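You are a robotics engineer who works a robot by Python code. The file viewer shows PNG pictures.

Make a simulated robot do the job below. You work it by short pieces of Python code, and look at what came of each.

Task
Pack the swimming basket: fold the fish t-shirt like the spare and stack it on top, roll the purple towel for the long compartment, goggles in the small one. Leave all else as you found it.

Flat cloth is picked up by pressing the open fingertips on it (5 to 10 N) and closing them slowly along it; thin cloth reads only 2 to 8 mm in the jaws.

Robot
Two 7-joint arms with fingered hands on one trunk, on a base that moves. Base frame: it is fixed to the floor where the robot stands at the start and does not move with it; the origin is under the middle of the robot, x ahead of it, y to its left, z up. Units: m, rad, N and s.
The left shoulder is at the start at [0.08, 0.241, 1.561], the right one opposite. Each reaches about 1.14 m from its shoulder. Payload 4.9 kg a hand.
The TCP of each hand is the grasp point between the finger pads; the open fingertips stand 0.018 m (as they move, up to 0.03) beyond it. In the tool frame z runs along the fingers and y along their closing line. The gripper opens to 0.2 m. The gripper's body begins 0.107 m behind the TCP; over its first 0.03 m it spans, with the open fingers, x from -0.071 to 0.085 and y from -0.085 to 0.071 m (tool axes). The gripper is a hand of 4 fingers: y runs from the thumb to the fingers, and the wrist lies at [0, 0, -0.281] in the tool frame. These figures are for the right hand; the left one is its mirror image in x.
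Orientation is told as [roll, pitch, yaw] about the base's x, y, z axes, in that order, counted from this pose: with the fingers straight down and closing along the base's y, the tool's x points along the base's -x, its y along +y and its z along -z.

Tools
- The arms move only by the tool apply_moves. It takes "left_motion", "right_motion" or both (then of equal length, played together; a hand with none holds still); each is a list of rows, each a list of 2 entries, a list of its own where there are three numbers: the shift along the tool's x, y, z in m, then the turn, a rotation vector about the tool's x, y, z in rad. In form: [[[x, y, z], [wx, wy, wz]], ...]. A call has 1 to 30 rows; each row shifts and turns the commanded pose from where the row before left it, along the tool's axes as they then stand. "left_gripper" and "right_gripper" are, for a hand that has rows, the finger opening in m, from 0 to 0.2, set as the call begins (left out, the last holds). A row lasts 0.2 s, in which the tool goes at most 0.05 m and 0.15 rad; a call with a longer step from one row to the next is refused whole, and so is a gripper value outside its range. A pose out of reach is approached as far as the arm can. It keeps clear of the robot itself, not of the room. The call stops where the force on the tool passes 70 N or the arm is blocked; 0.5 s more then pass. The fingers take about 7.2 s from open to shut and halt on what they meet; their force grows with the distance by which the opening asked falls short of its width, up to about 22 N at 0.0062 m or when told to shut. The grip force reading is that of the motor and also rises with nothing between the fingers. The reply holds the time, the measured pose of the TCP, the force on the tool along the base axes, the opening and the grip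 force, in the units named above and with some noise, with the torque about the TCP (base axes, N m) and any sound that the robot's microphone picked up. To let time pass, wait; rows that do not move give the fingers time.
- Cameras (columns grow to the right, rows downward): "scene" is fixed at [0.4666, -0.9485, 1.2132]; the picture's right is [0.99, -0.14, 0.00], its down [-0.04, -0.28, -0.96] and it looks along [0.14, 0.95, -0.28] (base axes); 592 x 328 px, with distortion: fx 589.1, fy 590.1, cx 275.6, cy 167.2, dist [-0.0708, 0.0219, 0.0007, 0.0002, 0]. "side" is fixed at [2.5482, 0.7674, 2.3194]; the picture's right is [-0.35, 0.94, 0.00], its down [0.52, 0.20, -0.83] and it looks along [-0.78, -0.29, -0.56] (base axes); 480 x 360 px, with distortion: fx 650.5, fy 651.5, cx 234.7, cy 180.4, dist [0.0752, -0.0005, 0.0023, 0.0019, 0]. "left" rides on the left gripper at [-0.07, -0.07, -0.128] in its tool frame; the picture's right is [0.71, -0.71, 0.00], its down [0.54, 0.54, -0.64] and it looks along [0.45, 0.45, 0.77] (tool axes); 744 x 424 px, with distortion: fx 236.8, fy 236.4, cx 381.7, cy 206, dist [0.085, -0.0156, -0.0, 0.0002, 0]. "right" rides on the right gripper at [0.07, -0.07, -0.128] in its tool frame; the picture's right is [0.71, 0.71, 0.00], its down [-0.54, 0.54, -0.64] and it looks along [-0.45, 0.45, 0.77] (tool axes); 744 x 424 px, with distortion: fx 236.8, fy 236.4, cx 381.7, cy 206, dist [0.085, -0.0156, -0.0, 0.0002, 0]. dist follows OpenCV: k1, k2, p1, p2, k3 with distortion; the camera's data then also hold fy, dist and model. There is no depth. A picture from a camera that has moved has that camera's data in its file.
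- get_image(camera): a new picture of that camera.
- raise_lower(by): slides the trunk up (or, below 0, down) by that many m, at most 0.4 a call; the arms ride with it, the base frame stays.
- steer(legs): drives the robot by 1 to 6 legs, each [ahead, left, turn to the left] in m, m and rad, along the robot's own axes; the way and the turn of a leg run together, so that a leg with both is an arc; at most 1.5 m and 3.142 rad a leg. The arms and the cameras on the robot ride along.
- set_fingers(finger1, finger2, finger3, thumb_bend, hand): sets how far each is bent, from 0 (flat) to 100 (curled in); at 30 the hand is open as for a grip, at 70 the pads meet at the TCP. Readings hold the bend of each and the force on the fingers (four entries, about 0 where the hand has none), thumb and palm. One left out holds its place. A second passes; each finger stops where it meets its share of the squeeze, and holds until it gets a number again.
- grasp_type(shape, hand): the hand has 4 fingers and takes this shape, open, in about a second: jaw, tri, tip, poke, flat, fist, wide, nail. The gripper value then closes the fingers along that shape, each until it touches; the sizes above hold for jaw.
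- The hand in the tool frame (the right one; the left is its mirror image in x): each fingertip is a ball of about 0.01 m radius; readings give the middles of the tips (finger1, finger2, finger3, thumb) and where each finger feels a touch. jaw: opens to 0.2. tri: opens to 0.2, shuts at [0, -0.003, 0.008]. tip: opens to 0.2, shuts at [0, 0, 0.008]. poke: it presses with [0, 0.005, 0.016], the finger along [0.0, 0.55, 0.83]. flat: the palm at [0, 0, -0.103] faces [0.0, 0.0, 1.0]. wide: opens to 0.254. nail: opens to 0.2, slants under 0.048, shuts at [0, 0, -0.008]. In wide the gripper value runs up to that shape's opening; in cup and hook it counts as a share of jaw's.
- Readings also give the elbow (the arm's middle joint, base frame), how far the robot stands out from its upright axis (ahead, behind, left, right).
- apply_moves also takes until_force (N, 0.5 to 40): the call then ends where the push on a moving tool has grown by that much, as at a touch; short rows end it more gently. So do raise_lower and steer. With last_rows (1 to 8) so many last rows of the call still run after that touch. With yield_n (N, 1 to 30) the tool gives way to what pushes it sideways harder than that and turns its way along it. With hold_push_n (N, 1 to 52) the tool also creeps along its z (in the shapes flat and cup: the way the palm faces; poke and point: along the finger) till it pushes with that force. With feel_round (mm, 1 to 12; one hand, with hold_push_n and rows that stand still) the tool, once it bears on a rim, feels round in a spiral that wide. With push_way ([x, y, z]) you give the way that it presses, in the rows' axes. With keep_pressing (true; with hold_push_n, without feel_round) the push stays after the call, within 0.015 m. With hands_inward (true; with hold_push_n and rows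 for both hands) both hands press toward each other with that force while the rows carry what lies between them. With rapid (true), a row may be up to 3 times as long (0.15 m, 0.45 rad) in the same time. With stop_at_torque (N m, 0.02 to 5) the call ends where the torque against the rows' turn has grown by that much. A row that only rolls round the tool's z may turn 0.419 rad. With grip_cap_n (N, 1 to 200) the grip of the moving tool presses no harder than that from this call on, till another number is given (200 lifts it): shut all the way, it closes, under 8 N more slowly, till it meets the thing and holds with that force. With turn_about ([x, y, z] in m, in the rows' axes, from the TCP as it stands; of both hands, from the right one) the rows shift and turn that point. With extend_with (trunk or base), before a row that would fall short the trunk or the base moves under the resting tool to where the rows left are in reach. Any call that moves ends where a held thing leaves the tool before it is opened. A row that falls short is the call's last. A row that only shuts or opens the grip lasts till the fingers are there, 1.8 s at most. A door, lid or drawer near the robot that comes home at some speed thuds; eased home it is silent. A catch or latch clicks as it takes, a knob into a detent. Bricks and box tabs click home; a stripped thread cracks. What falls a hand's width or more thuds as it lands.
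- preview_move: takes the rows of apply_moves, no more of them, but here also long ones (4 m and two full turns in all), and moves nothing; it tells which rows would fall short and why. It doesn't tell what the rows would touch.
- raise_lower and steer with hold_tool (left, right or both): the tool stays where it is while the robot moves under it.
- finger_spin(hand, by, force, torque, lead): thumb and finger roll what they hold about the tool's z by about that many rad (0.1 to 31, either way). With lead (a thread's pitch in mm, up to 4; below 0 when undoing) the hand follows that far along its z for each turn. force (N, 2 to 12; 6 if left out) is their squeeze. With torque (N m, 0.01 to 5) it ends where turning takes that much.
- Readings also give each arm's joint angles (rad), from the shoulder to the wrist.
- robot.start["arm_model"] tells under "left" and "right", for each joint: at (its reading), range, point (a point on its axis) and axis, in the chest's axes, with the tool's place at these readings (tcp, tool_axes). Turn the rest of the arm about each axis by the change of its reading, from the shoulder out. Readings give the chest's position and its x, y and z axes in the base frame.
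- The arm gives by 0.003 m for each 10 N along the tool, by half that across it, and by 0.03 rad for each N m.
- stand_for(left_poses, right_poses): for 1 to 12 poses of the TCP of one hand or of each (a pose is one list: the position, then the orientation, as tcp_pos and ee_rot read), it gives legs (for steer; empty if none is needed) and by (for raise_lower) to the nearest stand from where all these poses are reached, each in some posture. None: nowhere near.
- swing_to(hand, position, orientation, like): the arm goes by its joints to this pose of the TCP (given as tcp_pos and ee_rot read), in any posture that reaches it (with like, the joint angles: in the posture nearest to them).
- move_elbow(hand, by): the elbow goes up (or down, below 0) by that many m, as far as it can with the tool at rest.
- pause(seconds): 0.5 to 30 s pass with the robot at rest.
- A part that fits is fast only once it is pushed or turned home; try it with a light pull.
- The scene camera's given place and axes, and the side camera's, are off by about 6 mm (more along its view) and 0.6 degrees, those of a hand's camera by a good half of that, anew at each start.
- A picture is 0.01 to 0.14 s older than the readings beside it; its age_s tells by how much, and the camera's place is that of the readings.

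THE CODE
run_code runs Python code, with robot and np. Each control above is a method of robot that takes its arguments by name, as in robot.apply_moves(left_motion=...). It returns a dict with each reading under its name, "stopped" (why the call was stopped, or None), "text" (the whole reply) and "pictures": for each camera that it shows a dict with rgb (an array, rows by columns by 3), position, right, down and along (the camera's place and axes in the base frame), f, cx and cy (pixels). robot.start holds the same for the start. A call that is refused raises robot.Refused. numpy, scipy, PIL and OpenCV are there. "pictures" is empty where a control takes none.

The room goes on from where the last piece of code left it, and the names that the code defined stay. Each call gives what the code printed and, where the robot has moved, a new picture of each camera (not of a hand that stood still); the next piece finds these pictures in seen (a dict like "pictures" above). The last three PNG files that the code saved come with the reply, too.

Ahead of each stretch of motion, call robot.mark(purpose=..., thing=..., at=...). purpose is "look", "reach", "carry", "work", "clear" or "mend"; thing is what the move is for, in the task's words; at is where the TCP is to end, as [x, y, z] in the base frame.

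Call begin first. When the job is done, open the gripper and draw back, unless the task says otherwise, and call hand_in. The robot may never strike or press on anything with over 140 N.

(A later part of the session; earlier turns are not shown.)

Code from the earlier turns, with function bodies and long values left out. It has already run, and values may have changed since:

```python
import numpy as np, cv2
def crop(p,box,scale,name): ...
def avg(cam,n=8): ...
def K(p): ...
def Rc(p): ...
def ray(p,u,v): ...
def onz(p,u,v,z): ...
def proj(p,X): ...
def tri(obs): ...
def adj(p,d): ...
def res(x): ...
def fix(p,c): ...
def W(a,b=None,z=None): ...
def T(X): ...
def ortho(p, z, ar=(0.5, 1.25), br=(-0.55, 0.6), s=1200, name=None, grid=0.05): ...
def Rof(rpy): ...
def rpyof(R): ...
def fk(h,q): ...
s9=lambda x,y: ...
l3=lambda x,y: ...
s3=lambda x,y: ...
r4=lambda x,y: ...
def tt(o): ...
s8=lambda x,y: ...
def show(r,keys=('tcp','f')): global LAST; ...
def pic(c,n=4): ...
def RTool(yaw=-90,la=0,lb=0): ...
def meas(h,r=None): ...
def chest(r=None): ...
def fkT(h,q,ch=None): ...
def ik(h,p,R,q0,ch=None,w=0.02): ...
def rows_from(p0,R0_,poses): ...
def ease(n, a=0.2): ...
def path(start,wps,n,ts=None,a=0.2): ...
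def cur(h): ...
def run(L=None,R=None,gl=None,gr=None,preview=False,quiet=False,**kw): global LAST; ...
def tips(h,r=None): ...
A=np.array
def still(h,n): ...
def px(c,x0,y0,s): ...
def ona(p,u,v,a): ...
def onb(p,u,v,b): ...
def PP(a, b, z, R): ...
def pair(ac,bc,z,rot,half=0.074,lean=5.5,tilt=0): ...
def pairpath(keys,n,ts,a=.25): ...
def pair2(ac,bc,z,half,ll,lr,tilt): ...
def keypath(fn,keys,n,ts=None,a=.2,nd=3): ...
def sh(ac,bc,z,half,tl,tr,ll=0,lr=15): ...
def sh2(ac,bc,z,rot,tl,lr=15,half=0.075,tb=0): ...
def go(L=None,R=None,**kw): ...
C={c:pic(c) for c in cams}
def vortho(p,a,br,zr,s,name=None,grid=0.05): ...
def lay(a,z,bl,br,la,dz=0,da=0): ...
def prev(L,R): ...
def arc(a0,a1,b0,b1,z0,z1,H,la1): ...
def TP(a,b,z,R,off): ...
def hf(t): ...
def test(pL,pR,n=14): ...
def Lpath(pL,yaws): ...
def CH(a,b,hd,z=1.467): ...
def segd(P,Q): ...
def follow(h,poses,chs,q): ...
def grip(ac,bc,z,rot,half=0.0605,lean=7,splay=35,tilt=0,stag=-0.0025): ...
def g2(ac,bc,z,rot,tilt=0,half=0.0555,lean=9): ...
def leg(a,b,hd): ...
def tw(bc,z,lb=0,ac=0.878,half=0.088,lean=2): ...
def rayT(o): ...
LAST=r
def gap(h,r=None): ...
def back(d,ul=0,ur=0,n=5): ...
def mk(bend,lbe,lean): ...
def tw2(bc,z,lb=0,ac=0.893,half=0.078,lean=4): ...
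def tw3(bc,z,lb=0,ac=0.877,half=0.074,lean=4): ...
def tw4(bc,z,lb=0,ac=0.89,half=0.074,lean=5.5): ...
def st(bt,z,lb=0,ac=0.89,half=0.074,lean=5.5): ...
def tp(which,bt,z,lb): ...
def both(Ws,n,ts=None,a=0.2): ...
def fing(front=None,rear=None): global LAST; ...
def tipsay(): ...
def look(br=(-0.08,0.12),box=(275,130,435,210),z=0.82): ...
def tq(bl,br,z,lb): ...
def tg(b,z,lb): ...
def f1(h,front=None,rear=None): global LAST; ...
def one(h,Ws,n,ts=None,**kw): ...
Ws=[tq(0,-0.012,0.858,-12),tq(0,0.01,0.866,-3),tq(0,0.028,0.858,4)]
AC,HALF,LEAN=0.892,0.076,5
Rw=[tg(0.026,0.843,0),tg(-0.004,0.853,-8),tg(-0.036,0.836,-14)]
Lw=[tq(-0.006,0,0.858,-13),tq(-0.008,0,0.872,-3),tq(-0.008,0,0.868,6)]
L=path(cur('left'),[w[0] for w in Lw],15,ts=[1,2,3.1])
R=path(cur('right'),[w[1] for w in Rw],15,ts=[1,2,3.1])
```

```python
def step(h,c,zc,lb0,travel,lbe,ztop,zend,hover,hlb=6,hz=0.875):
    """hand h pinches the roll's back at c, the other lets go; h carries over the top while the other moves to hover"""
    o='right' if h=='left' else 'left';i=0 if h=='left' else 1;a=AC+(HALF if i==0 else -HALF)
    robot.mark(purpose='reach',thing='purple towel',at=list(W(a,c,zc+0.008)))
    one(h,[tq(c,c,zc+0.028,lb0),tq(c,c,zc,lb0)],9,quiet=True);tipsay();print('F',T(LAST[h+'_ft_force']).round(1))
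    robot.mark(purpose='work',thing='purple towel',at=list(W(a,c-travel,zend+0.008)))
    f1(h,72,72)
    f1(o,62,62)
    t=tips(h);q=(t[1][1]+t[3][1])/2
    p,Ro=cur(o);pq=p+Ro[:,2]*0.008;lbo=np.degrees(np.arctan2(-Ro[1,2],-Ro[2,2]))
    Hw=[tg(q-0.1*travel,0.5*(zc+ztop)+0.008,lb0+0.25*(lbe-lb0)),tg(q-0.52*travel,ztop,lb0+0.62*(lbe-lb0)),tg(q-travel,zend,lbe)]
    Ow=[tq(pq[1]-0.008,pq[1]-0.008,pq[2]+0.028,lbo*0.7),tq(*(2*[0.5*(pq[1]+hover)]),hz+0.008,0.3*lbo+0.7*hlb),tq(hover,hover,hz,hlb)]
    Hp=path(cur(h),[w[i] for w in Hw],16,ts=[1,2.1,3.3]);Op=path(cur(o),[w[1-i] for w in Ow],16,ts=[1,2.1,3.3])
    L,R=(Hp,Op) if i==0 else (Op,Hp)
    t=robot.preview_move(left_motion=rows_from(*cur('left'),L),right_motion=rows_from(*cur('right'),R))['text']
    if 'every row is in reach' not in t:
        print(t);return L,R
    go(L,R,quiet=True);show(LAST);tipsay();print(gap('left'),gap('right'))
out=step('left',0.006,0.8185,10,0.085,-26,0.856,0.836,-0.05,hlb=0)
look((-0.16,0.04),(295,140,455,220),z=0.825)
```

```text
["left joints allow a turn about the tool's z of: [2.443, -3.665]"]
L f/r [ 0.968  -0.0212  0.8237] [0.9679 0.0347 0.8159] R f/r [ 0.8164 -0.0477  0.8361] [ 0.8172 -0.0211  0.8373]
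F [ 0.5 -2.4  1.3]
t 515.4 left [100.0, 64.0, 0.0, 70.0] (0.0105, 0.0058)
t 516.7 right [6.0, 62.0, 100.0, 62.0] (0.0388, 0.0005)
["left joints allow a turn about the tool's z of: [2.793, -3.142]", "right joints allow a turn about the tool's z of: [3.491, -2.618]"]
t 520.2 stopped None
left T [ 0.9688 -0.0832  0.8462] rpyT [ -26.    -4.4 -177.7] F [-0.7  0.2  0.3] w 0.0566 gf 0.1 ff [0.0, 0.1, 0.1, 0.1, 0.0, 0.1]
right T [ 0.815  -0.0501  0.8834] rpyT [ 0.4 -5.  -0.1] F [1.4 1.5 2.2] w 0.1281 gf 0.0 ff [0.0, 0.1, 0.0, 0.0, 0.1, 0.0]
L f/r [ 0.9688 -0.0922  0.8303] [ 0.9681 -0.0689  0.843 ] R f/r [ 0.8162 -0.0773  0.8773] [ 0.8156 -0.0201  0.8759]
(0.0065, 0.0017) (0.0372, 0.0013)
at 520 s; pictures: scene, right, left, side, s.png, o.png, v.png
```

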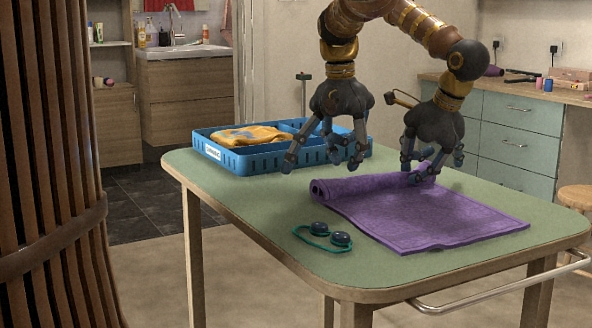

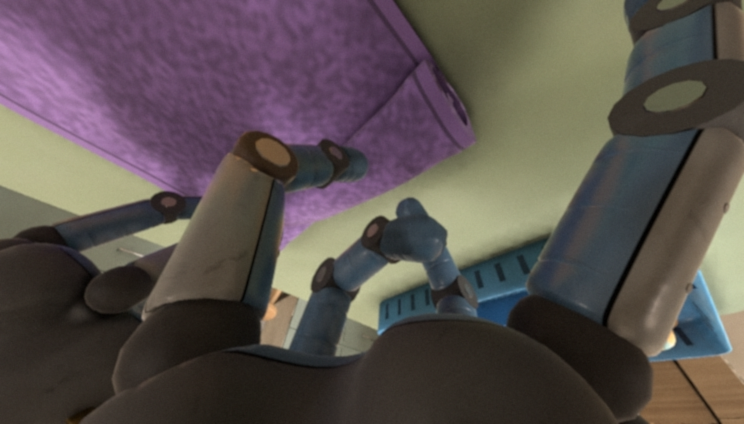

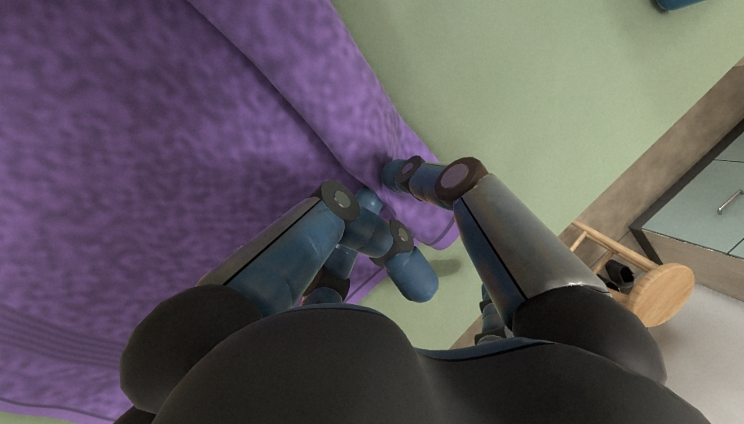

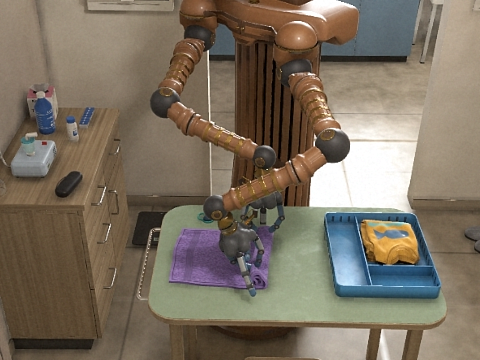

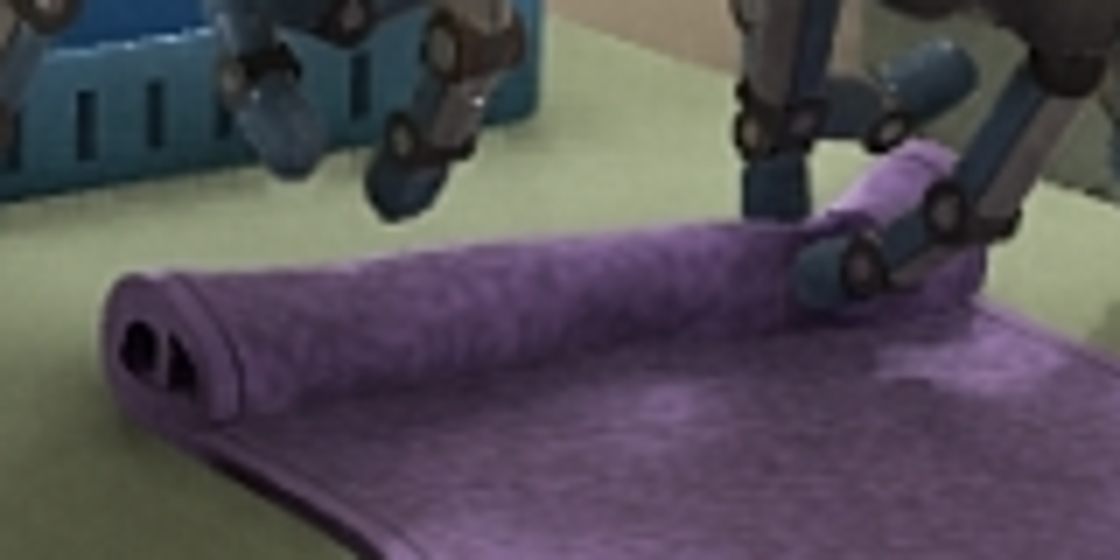

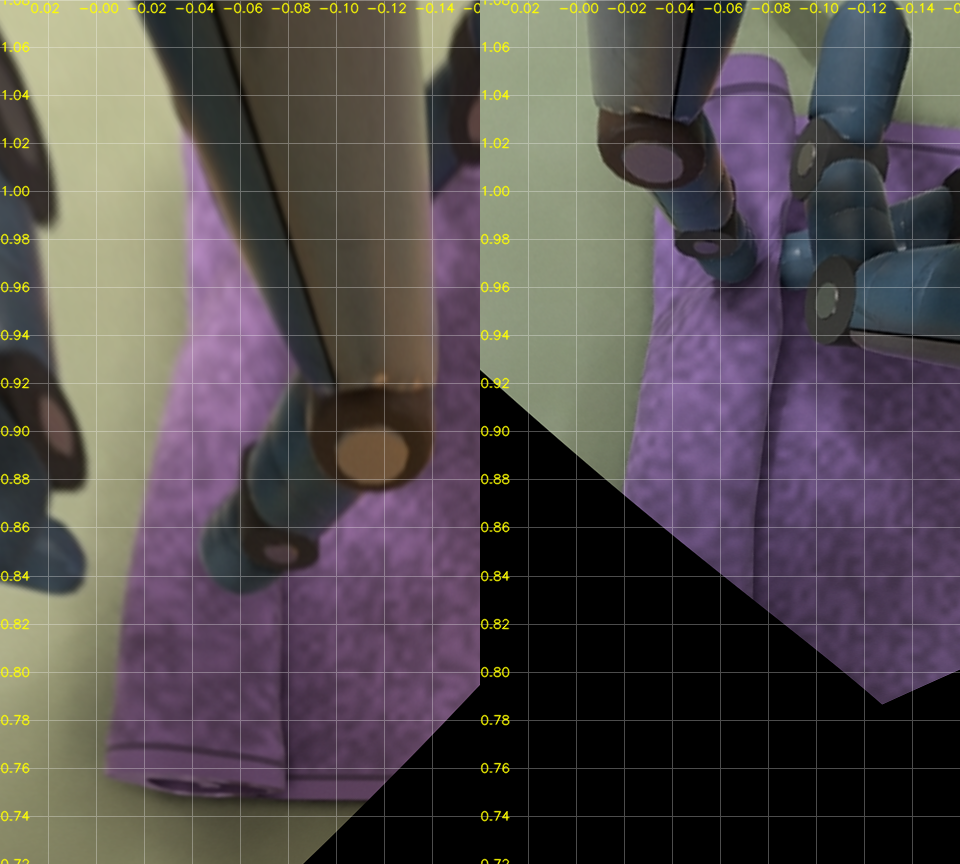

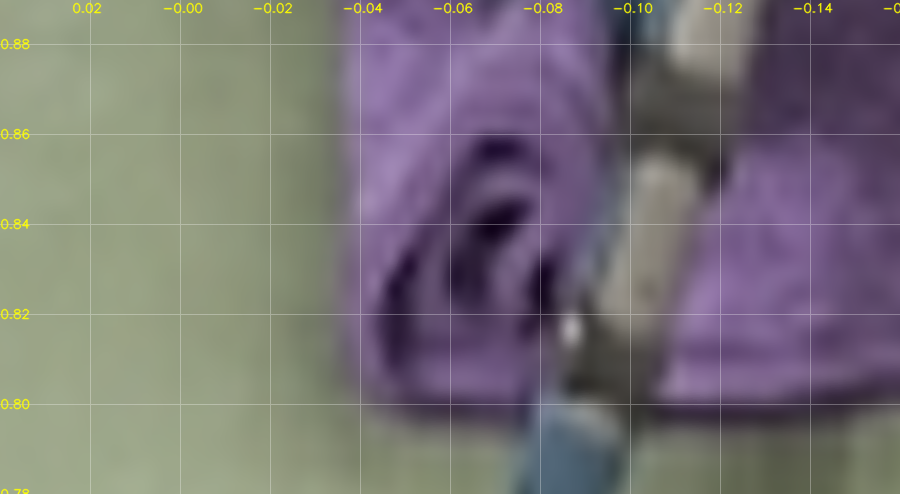

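```python
P=path(cur('right'),[tq(0,-0.026,0.848,12)[1],tq(0,-0.026,0.8193,12)[1]],9)
t=robot.preview_move(right_motion=rows_from(*cur('right'),P))['text'];print(t[:400])
if 'every row is in reach' in t:
    out=step('right',-0.026,0.8193,12,0.1,-28,0.862,0.838,-0.08,hlb=10,hz=0.885)
    look((-0.2,0.0),(305,145,465,225),z=0.825)
```

```text
every row is in reach
right fingertips at the last pose, as now bent (base frame): [[0.646, 0.196, 0.825], [0.771, 0.269, 0.813], [0.746, 0.243, 0.881], [0.788, 0.216, 0.827]]
["right joints allow a turn about the tool's z of: [3.491, -2.618]"]
L f/r [ 0.9688 -0.0926  0.8306] [ 0.9681 -0.0692  0.8431] R f/r [ 0.8164 -0.0524  0.8273] [0.8159 0.0032 0.8137]
F [1.  0.8 4.1]
t 523.7 right [6.0, 65.0, 100.0, 70.0] (0.0094, 0.0043)
t 525.0 left [100.0, 62.0, 0.0, 62.0] (0.0404, 0.0001)
["left joints allow a turn about the tool's z of: [2.618, -3.665]", "right joints allow a turn about the tool's z of: [3.84, -2.094]"]
t 528.7 stopped None
left T [ 0.9691 -0.0779  0.8934] rpyT [ 10.1  -4.8 179. ] F [ 1.5 -0.6  0.7] w 0.0581 gf 0.1 ff [0.0, 0.1, 0.0, 0.0, 0.0, 0.1]
right T [ 0.8151 -0.1308  0.8451] rpyT [28.  -4.3 -2.5] F [-1.3  1.5 -0.8] w 0.1258 gf 0.1 ff [0.1, 0.0, 0.0, 0.0, 0.0, 0.0]
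L f/r [ 0.9691 -0.1091  0.8909] [ 0.9687 -0.0529  0.8831] R f/r [ 0.8159 -0.1349  0.8348] [ 0.8173 -0.1107  0.8432]
(0.0367, 0.002) (0.0053, 0.0042)
at 529 s; pictures: scene, right, left, side, s.png, o.png, v.png
```

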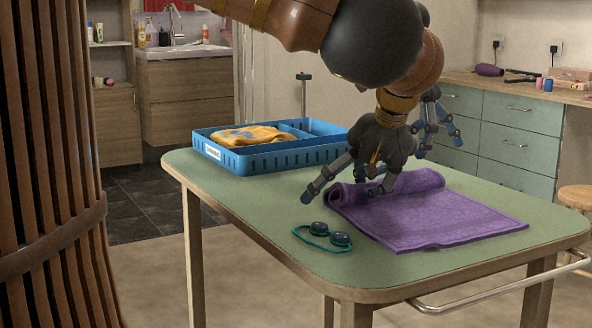

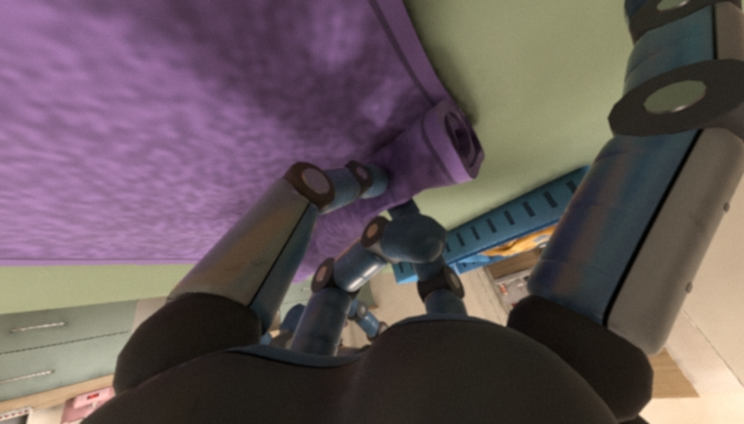

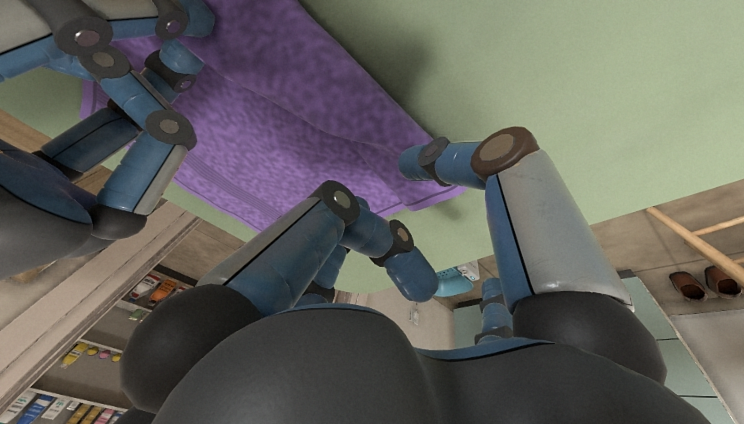

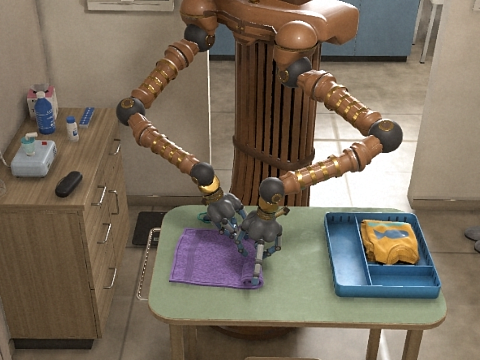

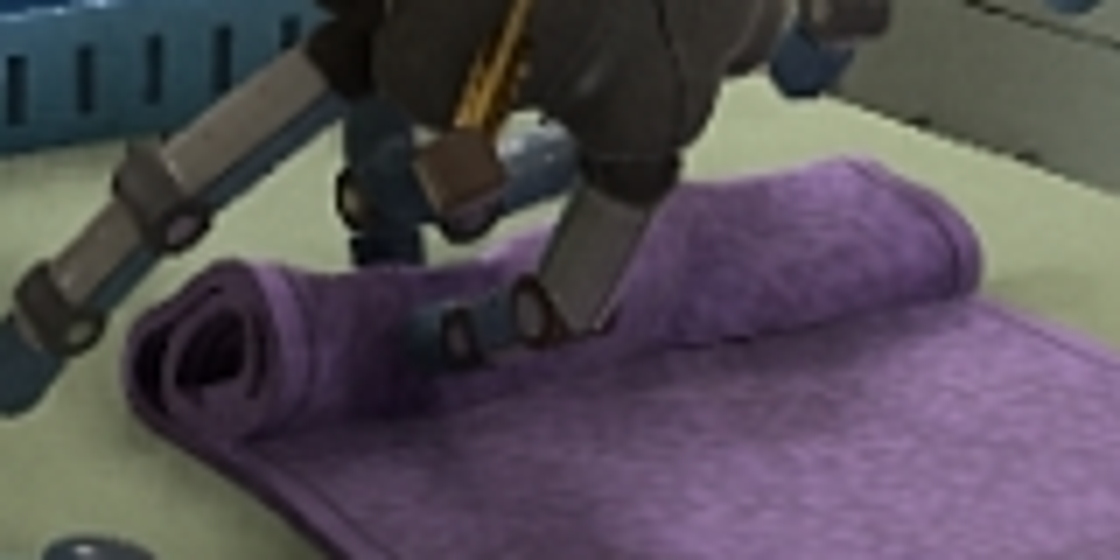

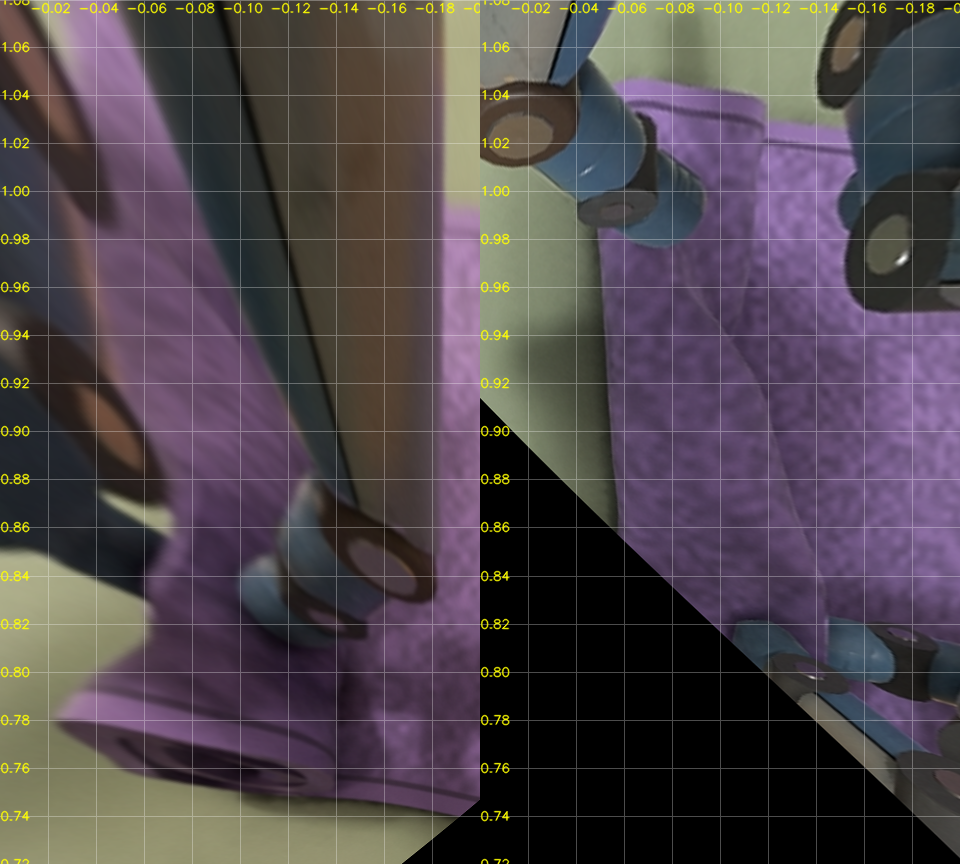

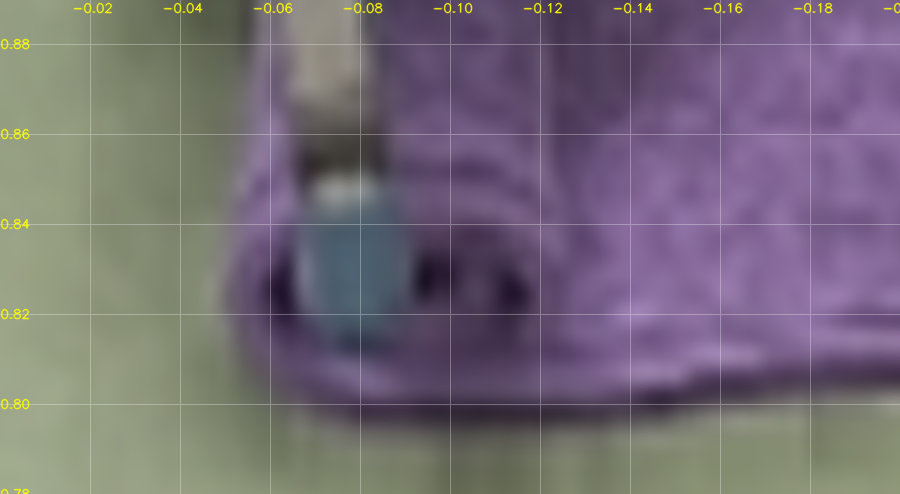

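```python
robot.mark(purpose='reach',thing='purple towel',at=list(W(0.968,-0.057,0.828)))
one('left',[tq(-0.057,0,0.85,13),tq(-0.057,0,0.8195,13)],10,quiet=True);tipsay();print('F',T(LAST['left_ft_force']).round(1))
robot.mark(purpose='work',thing='purple towel',at=list(W(0.892,0.06,0.835)))
f1('left',72,72)
pl,Rl=cur('left');pr,Rr=cur('right')
L=path((pl,Rl),[(pl+A([0,0.02,0.004]),Rl),(pl+A([0,0.125,0.005]),Rl)],16);R=path((pr,Rr),[(pr+A([0,0.02,0.001]),Rr),(pr+A([0,0.125,0.0]),Rr)],16)
prev(L,R)
r=go(L,R);tipsay();print(gap('left'),gap('right'));look((-0.08,0.12),(285,135,445,215),z=0.825)
ortho(C['side'],0.807,(0.6,1.12),(-0.40,0.22),1500,'o2.png')
```

```text
["left joints allow a turn about the tool's z of: [2.443, -3.84]"]
L f/r [ 0.9689 -0.0857  0.8273] [ 0.9689 -0.0306  0.8167] R f/r [ 0.8161 -0.135   0.8348] [ 0.8174 -0.1108  0.8432]
F [ 0.7 -2.6  2. ]
t 532.2 left [100.0, 64.0, 0.0, 72.0] (0.0068, 0.0089)
left_motion 16 max step 0.01 0.0
right_motion 16 max step 0.01 0.0
every row is in reach
left fingertips at the last pose, as now bent (base frame): [[0.918, 0.403, 0.886], [0.899, 0.358, 0.826], [1.026, 0.427, 0.831], [0.892, 0.385, 0.827]]
right fingertips at the last pose, as now bent (base frame): [[0.64, 0.215, 0.843], [0.768, 0.279, 0.843], [0.752, 0.226, 0.893], [0.774, 0.256, 0.835]]
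t 535.8 stopped None
left T [0.9686 0.0693 0.8333] rpyT [ 13.2  -4.7 178.6] F [-0.1 -4.7  1.8] w 0.0536 gf 0.1 ff [0.1, 0.0, 0.0, 0.0, 0.1, 0.0]
right T [ 0.8151 -0.0062  0.8447] rpyT [27.9 -4.4 -2.5] F [-0.2 -1.1  0.3] w 0.1258 gf 0.1 ff [0.0, 0.0, 0.1, 0.0, 0.1, 0.0]
["left joints allow a turn about the tool's z of: [2.094, -4.014]", "right joints allow a turn about the tool's z of: [3.665, -2.269]"]
L f/r [0.9664 0.052  0.8281] [0.9684 0.0747 0.8256] R f/r [ 0.8159 -0.0103  0.8345] [0.8172 0.0139 0.8427]
(0.0027, 0.0043) (0.0053, 0.0042)
at 536 s; pictures: scene, right, left, side, o.png, v.png, o2.png
```

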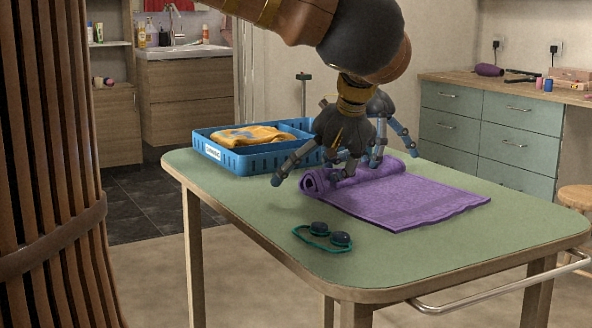

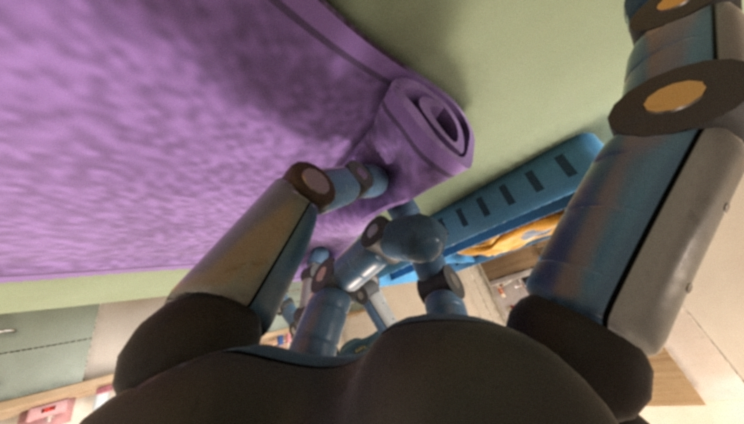

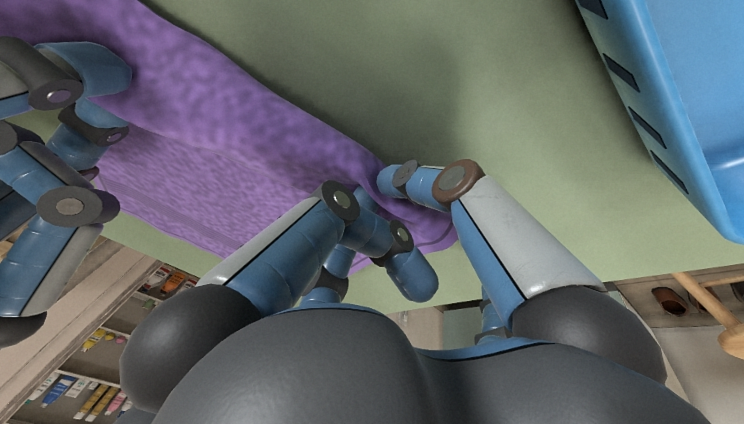

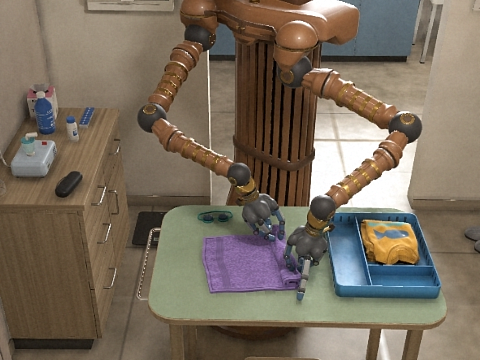

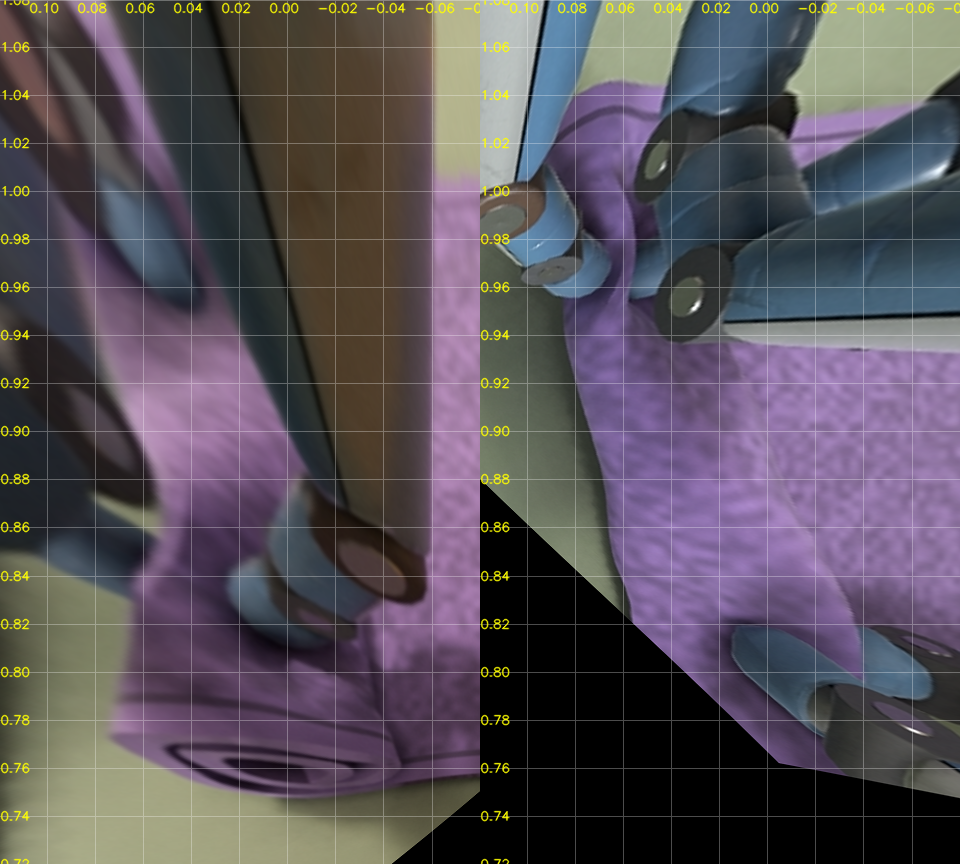

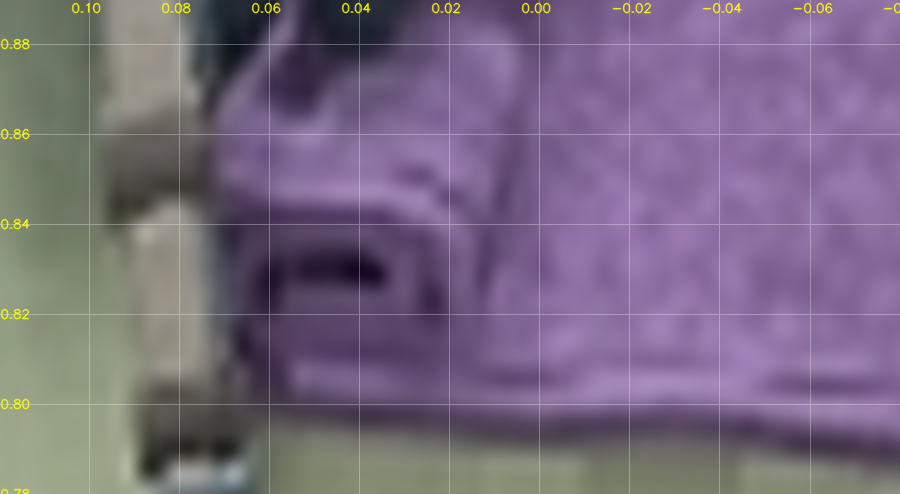

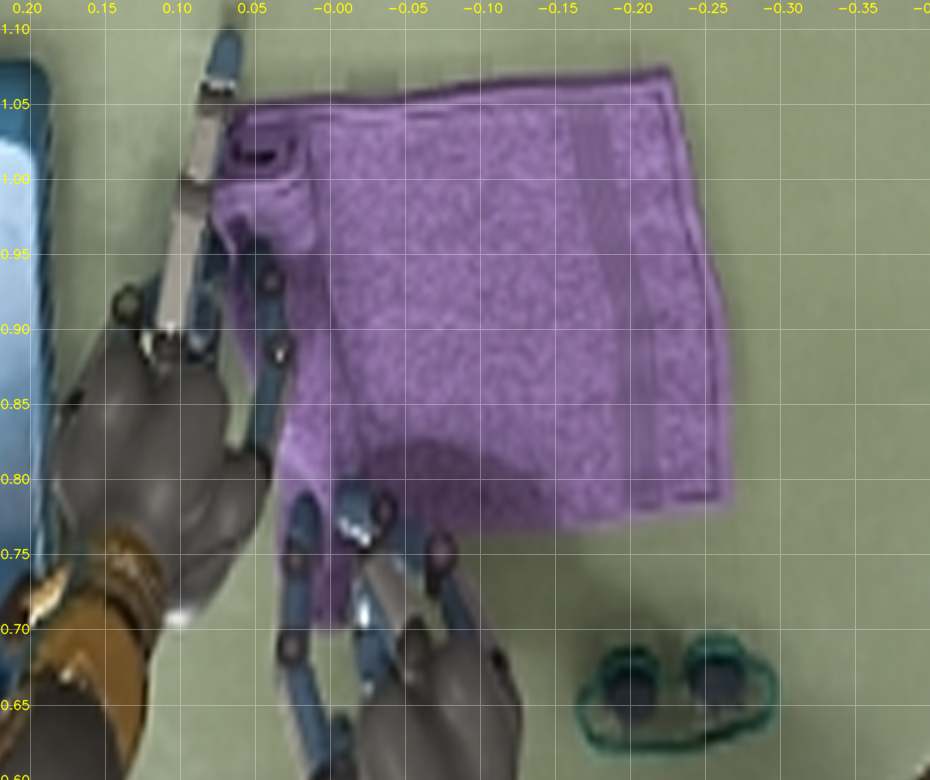

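```python
def carry(h,travel,lbe,ztop,zend,hover,hlb=8,hz=0.89,sk=0.11,dao=0.0):
    global AC
    o='right' if h=='left' else 'left';i=0 if h=='left' else 1
    t=tips(h);q=(t[1]+t[3])/2
    R0_=cur(h)[1];lb0=np.degrees(np.arctan2(-R0_[1,2],-R0_[2,2]))
    p,Ro=cur(o);pq=p+Ro[:,2]*0.008;lbo=np.degrees(np.arctan2(-Ro[1,2],-Ro[2,2]))
    def sh(w,a): 
        pp=w[0].copy();pp[0]+=a;return (pp,w[1])
    a0=q[0]-(AC+(HALF if i==0 else -HALF));ao=pq[0]-(AC-(HALF if i==0 else -HALF))
    robot.mark(purpose='work',thing='purple towel',at=list(W(q[0]+sk*travel,q[1]-travel,zend+0.008)))
    Hw=[sh(tg(q[1]-f*travel,z,lb0+g*(lbe-lb0))[i],a0+sk*f*travel) for f,z,g in((0.1,0.5*(q[2]+ztop)+0.006,0.25),(0.52,ztop,0.62),(1,zend,1))]
    Ow=[sh(tq(pq[1]-0.008,pq[1]-0.008,pq[2]+0.03,lbo*0.7)[1-i],ao),sh(tq(*(2*[0.5*(pq[1]+hover)]),hz+0.006,0.3*lbo+0.7*hlb)[1-i],ao+dao*.6),sh(tq(hover,hover,hz,hlb)[1-i],ao+dao)]
    Hp=path(cur(h),Hw,16,ts=[1,2.1,3.3]);Op=path(cur(o),Ow,16,ts=[1,2.1,3.3])
    L,R=(Hp,Op) if i==0 else (Op,Hp)
    t=robot.preview_move(left_motion=rows_from(*cur('left'),L),right_motion=rows_from(*cur('right'),R))['text']
    if 'every row is in reach' not in t:
        print(t);return L,R
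    go(L,R,quiet=True);show(LAST);tipsay();print(gap('left'),gap('right'))
f1('right',61,62)
out=carry('left',0.095,-26,0.866,0.843,-0.008,hlb=4,dao=0.008)
look((-0.12,0.08),(290,138,450,218),z=0.83)
```

```text
t 537.0 right [6.0, 61.0, 100.0, 61.0] (0.0428, -0.0001)
["left joints allow a turn about the tool's z of: [2.094, -4.014]", "right joints allow a turn about the tool's z of: [3.665, -2.269]", 'stopped in row 1 (right hand): the held thing left the tool; the commanded pose is now the measured one']
["left joints allow a turn about the tool's z of: [2.793, -3.316]", "right joints allow a turn about the tool's z of: [3.491, -2.618]"]
t 540.8 stopped None
left T [ 0.9789 -0.0317  0.8519] rpyT [ -25.9   -4.5 -178. ] F [ 0.7 -0.1 -0.2] w 0.0543 gf 0.1 ff [0.0, 0.1, 0.1, 0.0, 0.1, 0.0]
right T [ 0.8233 -0.0071  0.8982] rpyT [-3.8 -5.   0.4] F [-0.1 -0.4  3. ] w 0.1296 gf 0.0 ff [0.0, 0.1, 0.1, 0.0, 0.0, 0.1]
L f/r [ 0.9777 -0.0402  0.8382] [ 0.9785 -0.0214  0.8486] R f/r [ 0.824  -0.0386  0.8925] [0.8251 0.0221 0.8874]
(0.0015, 0.0028) (0.0409, -0.0006)
at 541 s; pictures: scene, right, left, side, s.png, o.png, v.png
```

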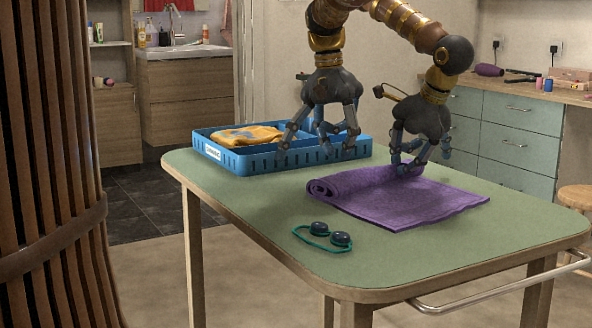

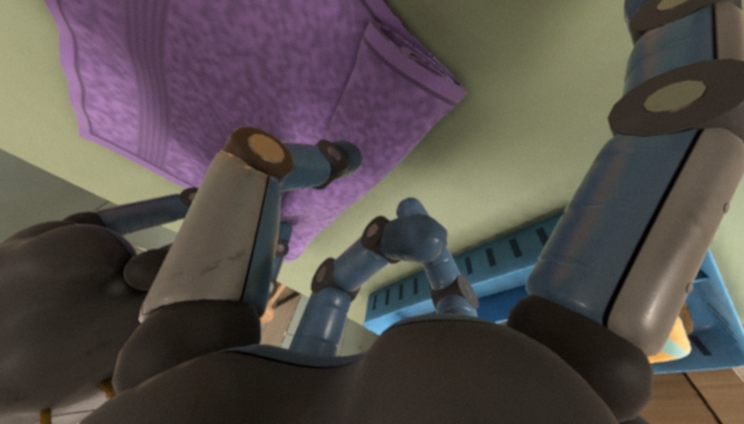

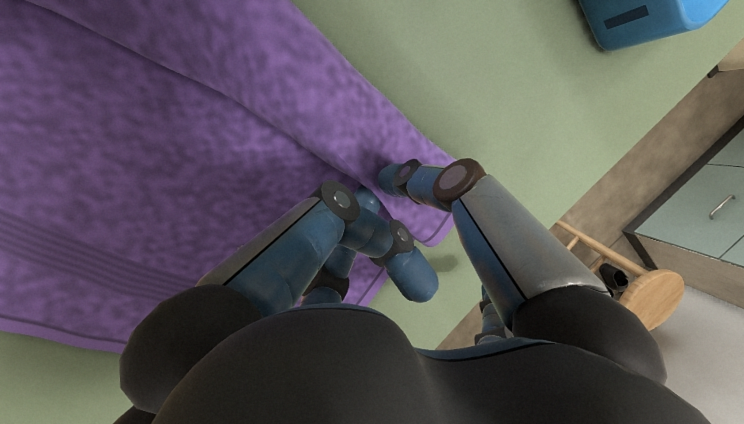

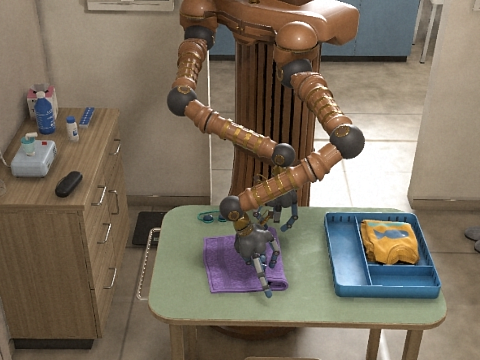

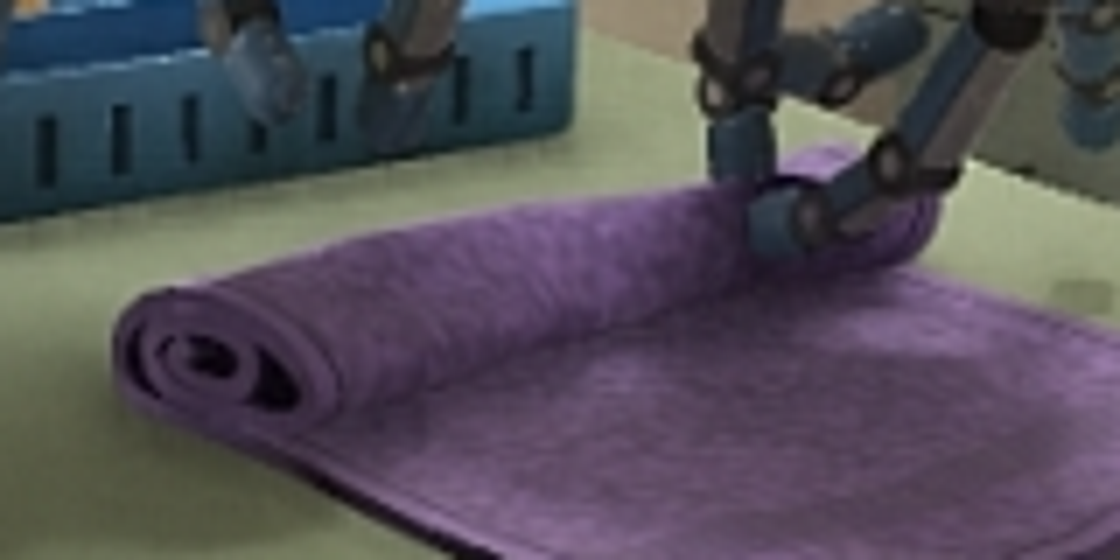

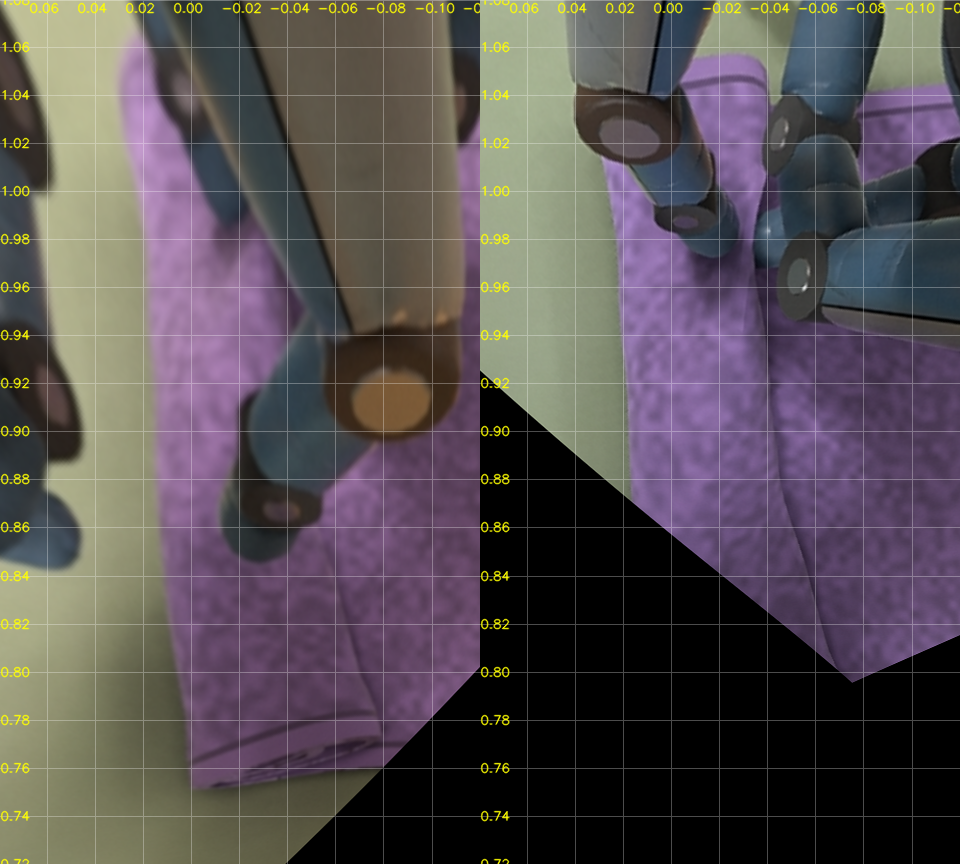

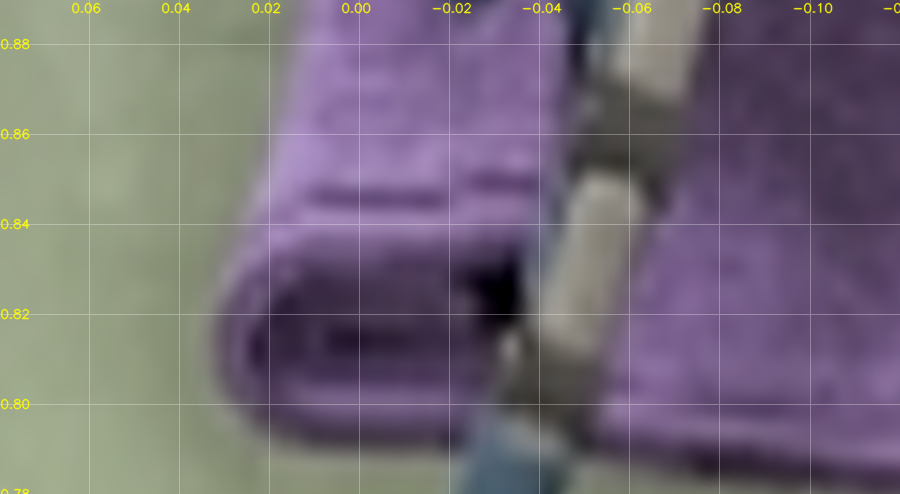

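```python
def grab(h,a,c,zc,lb0,n=10):
    i=0 if h=='left' else 1
    def w(z):
        p,R=tq(c,c,z,lb0)[i];p=p.copy();p[0]+=a-(AC+(HALF if i==0 else -HALF));return (p,R)
    P=path(cur(h),[w(zc+0.032),w(zc)],n)
    t=robot.preview_move(**{h+'_motion':rows_from(*cur(h),P)})['text']
    if 'every row is in reach' not in t:
        print(t);return False
    robot.mark(purpose='reach',thing='purple towel',at=list(W(a,c,zc+0.008)))
    go(*((P,None) if i==0 else (None,P)),quiet=True);tipsay();print('F',T(LAST[h+'_ft_force']).round(1))
    robot.mark(purpose='work',thing='purple towel',at=list(W(a,c,zc+0.008)))
    f1(h,72,72);return True
if grab('right',0.825,-0.004,0.821,14):
    f1('left',62,62)
    out=carry('right',0.094,-28,0.868,0.845,-0.025,hlb=12,dao=0.005)
    look((-0.16,0.04),(300,142,460,222),z=0.83)
```

```text
["right joints allow a turn about the tool's z of: [3.491, -2.443]"]
L f/r [ 0.9778 -0.0398  0.8381] [ 0.9785 -0.021   0.8485] R f/r [ 0.8251 -0.0333  0.8285] [0.8263 0.0256 0.8128]
F [0.4 0.7 3. ]
t 544.5 right [6.0, 65.0, 100.0, 70.0] (0.0117, 0.0032)
t 545.8 left [100.0, 62.0, 0.0, 62.0] (0.0366, 0.001)
["left joints allow a turn about the tool's z of: [2.443, -3.491]", "right joints allow a turn about the tool's z of: [3.84, -2.094]"]
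t 549.4 stopped None
left T [ 0.9837 -0.0239  0.8975] rpyT [ 11.9  -5.2 178.9] F [-1.  -2.   0.2] w 0.0581 gf 0.1 ff [0.0, 0.0, 0.1, 0.0, 0.0, 0.0]
right T [ 0.8355 -0.1027  0.853 ] rpyT [28.  -4.4 -2.4] F [ 0.9 -0.3  0.5] w 0.1262 gf 0.1 ff [0.0, 0.0, 0.1, 0.0, 0.0, 0.0]
L f/r [ 0.9825 -0.0546  0.8958] [0.9836 0.0018 0.8869] R f/r [ 0.8356 -0.1075  0.8408] [ 0.8361 -0.082   0.8514]
(0.037, 0.0012) (0.0075, 0.0039)
at 549 s; pictures: scene, right, left, side, s.png, o.png, v.png
```

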